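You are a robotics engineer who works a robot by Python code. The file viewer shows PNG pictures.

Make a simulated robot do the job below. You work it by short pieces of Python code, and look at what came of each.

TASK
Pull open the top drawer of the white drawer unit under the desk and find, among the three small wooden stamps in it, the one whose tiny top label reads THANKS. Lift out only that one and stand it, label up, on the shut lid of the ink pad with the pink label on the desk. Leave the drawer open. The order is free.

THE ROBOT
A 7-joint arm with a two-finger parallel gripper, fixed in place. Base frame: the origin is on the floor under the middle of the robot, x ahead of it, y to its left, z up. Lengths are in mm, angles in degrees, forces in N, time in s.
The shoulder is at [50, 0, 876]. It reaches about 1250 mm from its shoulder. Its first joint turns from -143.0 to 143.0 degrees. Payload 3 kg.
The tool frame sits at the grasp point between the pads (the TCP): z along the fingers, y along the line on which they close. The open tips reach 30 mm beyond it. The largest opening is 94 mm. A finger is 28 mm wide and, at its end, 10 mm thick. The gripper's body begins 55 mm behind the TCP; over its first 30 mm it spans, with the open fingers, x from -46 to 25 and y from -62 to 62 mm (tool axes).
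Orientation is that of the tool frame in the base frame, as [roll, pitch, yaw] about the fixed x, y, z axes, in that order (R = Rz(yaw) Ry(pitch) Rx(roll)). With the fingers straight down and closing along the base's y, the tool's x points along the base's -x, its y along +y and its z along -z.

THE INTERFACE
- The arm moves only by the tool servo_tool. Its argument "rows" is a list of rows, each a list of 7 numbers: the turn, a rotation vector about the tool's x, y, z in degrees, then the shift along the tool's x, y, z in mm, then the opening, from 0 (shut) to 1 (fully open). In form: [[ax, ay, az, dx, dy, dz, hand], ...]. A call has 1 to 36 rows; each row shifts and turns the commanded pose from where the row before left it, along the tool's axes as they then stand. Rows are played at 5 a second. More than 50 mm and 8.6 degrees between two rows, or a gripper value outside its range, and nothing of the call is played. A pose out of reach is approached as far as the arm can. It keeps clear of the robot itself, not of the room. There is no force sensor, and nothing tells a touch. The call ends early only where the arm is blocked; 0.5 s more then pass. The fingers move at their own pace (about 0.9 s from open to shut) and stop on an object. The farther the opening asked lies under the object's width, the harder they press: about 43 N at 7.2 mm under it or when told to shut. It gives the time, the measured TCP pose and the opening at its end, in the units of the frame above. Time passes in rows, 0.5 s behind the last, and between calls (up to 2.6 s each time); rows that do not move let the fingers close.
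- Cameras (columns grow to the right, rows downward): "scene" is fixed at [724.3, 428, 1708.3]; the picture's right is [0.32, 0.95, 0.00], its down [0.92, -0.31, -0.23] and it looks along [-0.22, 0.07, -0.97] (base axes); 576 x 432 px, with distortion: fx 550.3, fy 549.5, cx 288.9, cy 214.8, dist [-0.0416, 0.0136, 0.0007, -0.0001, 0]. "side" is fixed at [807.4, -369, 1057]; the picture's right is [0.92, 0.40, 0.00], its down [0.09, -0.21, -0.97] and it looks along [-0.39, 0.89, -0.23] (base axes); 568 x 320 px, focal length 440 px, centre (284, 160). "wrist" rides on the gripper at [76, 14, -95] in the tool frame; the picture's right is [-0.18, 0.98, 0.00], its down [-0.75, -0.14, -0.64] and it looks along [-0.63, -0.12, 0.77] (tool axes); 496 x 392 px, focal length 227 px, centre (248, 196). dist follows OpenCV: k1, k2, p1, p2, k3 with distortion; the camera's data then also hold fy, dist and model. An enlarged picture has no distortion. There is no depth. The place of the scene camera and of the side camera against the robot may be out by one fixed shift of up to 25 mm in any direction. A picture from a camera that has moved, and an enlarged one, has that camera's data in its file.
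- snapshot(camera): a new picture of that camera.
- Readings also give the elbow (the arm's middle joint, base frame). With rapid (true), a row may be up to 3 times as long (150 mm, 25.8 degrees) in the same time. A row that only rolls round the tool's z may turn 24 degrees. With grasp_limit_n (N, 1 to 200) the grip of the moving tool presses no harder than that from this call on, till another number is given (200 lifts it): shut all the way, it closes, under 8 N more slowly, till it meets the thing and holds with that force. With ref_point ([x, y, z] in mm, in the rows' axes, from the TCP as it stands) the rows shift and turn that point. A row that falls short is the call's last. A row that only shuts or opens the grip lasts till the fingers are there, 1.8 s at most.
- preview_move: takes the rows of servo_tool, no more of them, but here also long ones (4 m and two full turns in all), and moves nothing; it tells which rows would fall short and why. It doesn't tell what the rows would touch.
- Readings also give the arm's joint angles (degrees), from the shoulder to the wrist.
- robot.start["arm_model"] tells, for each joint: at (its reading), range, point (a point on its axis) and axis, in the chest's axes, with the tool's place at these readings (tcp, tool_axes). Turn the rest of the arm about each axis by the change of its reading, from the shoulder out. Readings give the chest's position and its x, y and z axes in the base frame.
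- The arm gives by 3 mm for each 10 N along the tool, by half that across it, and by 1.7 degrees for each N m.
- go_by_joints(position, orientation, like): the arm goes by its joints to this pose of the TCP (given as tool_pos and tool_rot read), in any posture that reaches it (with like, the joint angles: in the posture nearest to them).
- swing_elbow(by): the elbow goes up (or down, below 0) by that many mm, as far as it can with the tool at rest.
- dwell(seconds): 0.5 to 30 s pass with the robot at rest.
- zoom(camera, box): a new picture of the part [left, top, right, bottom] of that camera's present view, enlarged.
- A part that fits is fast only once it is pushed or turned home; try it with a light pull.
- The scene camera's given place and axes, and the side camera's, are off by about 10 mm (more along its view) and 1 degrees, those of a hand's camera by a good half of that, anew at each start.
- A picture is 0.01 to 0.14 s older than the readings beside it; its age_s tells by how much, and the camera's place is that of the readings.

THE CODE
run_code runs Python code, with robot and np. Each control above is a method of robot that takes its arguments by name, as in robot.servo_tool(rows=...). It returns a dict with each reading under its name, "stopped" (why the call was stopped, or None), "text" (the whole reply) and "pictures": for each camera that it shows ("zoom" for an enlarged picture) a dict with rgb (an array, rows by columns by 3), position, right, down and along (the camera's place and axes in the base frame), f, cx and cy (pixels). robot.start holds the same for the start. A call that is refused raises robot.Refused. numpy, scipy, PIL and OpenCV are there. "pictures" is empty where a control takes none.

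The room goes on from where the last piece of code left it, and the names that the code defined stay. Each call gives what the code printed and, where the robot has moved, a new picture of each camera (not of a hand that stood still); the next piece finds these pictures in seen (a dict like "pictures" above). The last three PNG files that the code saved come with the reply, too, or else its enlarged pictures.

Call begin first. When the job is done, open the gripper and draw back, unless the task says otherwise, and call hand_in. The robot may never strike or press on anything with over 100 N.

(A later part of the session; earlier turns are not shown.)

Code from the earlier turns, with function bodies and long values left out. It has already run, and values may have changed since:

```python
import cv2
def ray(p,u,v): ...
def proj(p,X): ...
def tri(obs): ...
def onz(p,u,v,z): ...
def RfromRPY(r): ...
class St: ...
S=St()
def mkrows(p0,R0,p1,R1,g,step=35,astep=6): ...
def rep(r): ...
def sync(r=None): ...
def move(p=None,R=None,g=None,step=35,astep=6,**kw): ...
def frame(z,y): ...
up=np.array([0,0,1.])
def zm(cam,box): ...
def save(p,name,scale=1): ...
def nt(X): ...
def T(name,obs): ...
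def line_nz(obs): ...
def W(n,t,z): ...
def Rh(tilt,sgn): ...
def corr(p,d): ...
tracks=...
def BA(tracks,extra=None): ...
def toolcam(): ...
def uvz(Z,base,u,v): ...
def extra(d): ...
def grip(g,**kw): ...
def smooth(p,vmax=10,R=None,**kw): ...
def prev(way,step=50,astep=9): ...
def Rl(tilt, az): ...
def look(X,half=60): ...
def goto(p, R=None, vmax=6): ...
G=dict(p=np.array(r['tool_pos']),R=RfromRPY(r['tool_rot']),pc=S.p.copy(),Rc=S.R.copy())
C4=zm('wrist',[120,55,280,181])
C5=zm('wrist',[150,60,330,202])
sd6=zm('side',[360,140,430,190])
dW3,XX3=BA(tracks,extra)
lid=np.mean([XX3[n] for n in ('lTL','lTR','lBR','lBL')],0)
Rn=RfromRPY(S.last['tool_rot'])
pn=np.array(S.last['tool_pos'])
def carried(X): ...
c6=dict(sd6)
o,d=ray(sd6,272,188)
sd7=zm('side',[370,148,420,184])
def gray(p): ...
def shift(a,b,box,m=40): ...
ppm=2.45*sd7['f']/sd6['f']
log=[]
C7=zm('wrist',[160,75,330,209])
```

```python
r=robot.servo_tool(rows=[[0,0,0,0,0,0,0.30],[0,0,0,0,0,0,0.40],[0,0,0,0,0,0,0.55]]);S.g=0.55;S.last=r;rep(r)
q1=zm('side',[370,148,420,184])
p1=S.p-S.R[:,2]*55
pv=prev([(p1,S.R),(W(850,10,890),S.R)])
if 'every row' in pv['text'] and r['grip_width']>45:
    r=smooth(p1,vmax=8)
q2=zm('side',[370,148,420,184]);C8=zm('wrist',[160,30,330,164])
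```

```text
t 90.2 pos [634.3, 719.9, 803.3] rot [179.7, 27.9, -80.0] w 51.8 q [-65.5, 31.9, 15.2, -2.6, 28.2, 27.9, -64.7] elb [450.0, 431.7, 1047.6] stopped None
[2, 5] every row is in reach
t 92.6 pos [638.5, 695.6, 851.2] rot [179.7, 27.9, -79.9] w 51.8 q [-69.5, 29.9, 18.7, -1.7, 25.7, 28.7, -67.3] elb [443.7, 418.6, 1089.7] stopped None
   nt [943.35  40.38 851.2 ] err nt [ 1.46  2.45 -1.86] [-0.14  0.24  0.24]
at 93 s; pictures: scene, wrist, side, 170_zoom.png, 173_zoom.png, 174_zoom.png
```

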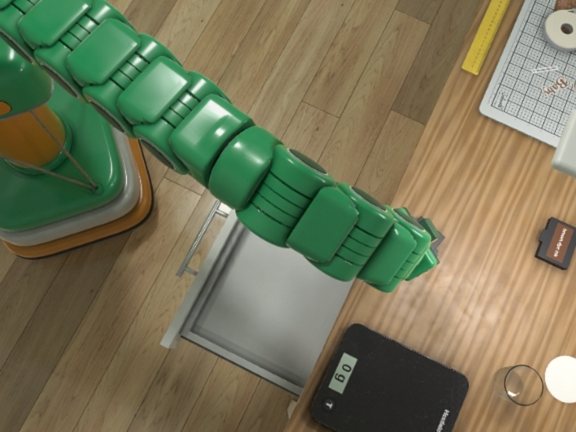

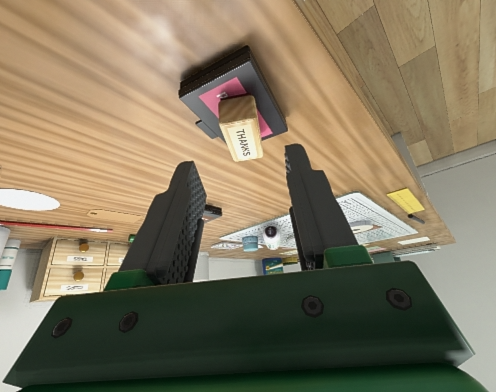

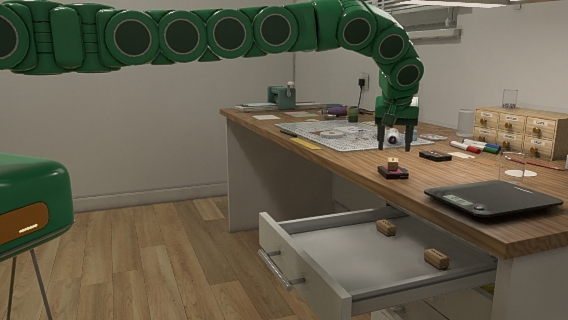

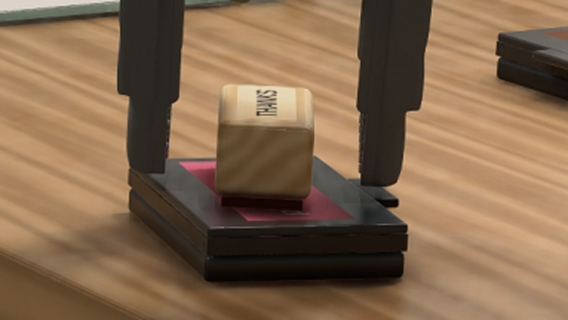

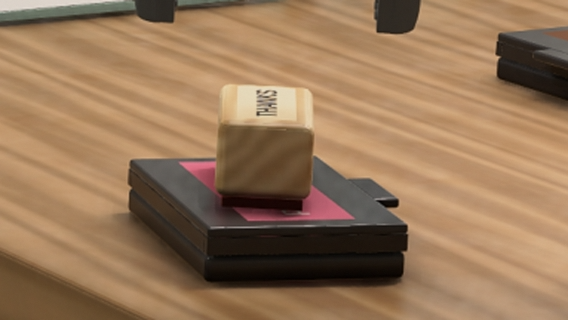

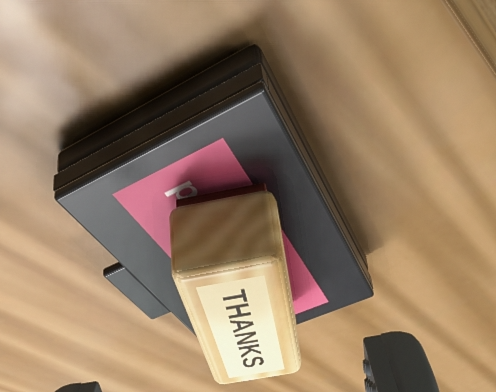

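```python
way=[(W(830,0,900),S.R),(W(620,-200,980),Rl(10,0))]
pv=prev(way)
if 'every row' in pv['text']:
    r=move(*way[0],step=25,astep=5)
    if not r['stopped']: r=move(*way[1],g=1.0,step=30,astep=5)
r=robot.dwell(seconds=2);rep(r)
f1=zm('scene',[370,205,470,280]);f2=zm('side',[240,140,568,320])
```

```text
[3, 10] every row is in reach
t 94.4 pos [586.8, 588.6, 898.6] rot [179.7, 27.9, -79.9] w 51.8 q [-94.5, 21.0, 36.5, 3.4, 1.6, 26.3, -78.2] elb [383.3, 338.9, 1184.3] stopped None
   err [-0.1  1.7 -1.4] [-0.14  0.24  0.24]
t 97.4 pos [579.8, 298.0, 979.0] rot [179.4, 10.2, -135.1] w 93.9 q [-49.3, 6.8, 24.8, 23.4, -51.5, 19.0, 7.6] elb [405.9, 82.4, 1355.0] stopped None
   err [-0.03  1.02 -1.  ] [0.56 0.28 0.01]
t 99.4 pos [579.1, 298.9, 978.4] rot [179.8, 9.7, -134.7] w 93.9 q [-49.5, 6.9, 24.6, 23.3, -51.4, 19.1, 7.6] elb [407.9, 83.3, 1356.2] stopped None
at 99 s; pictures: scene, wrist, side, 180_zoom.png, 181_zoom.png
```

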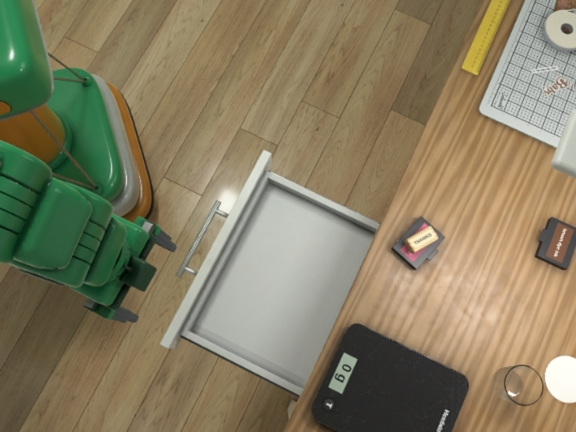

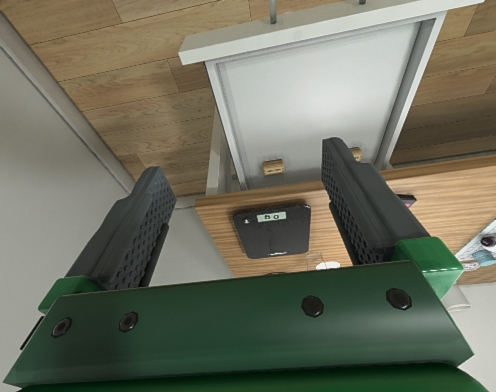

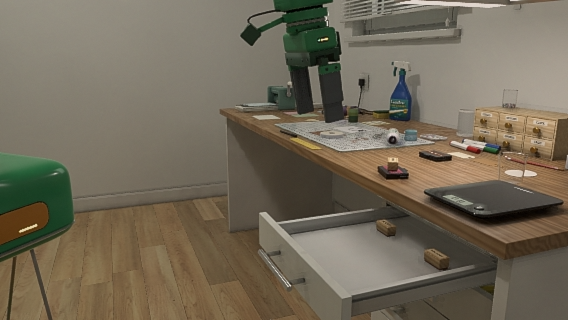

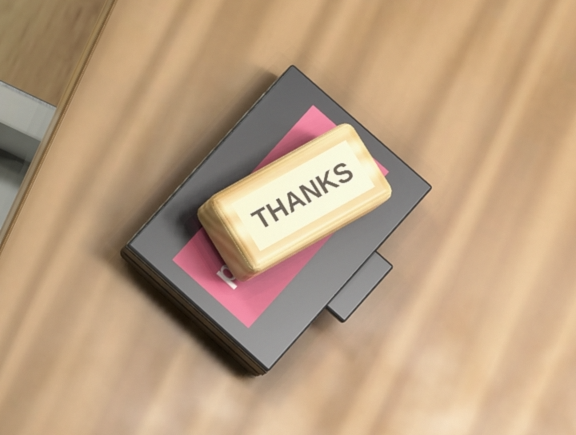

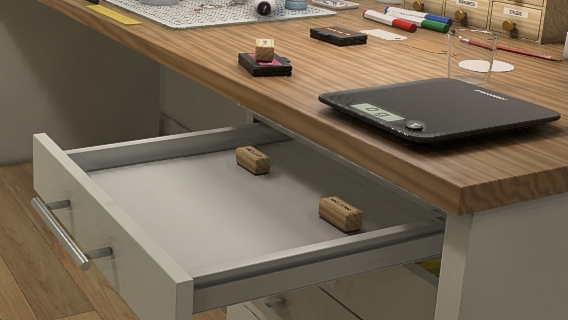

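Request:
hand_in()

```text
Handed in.
```

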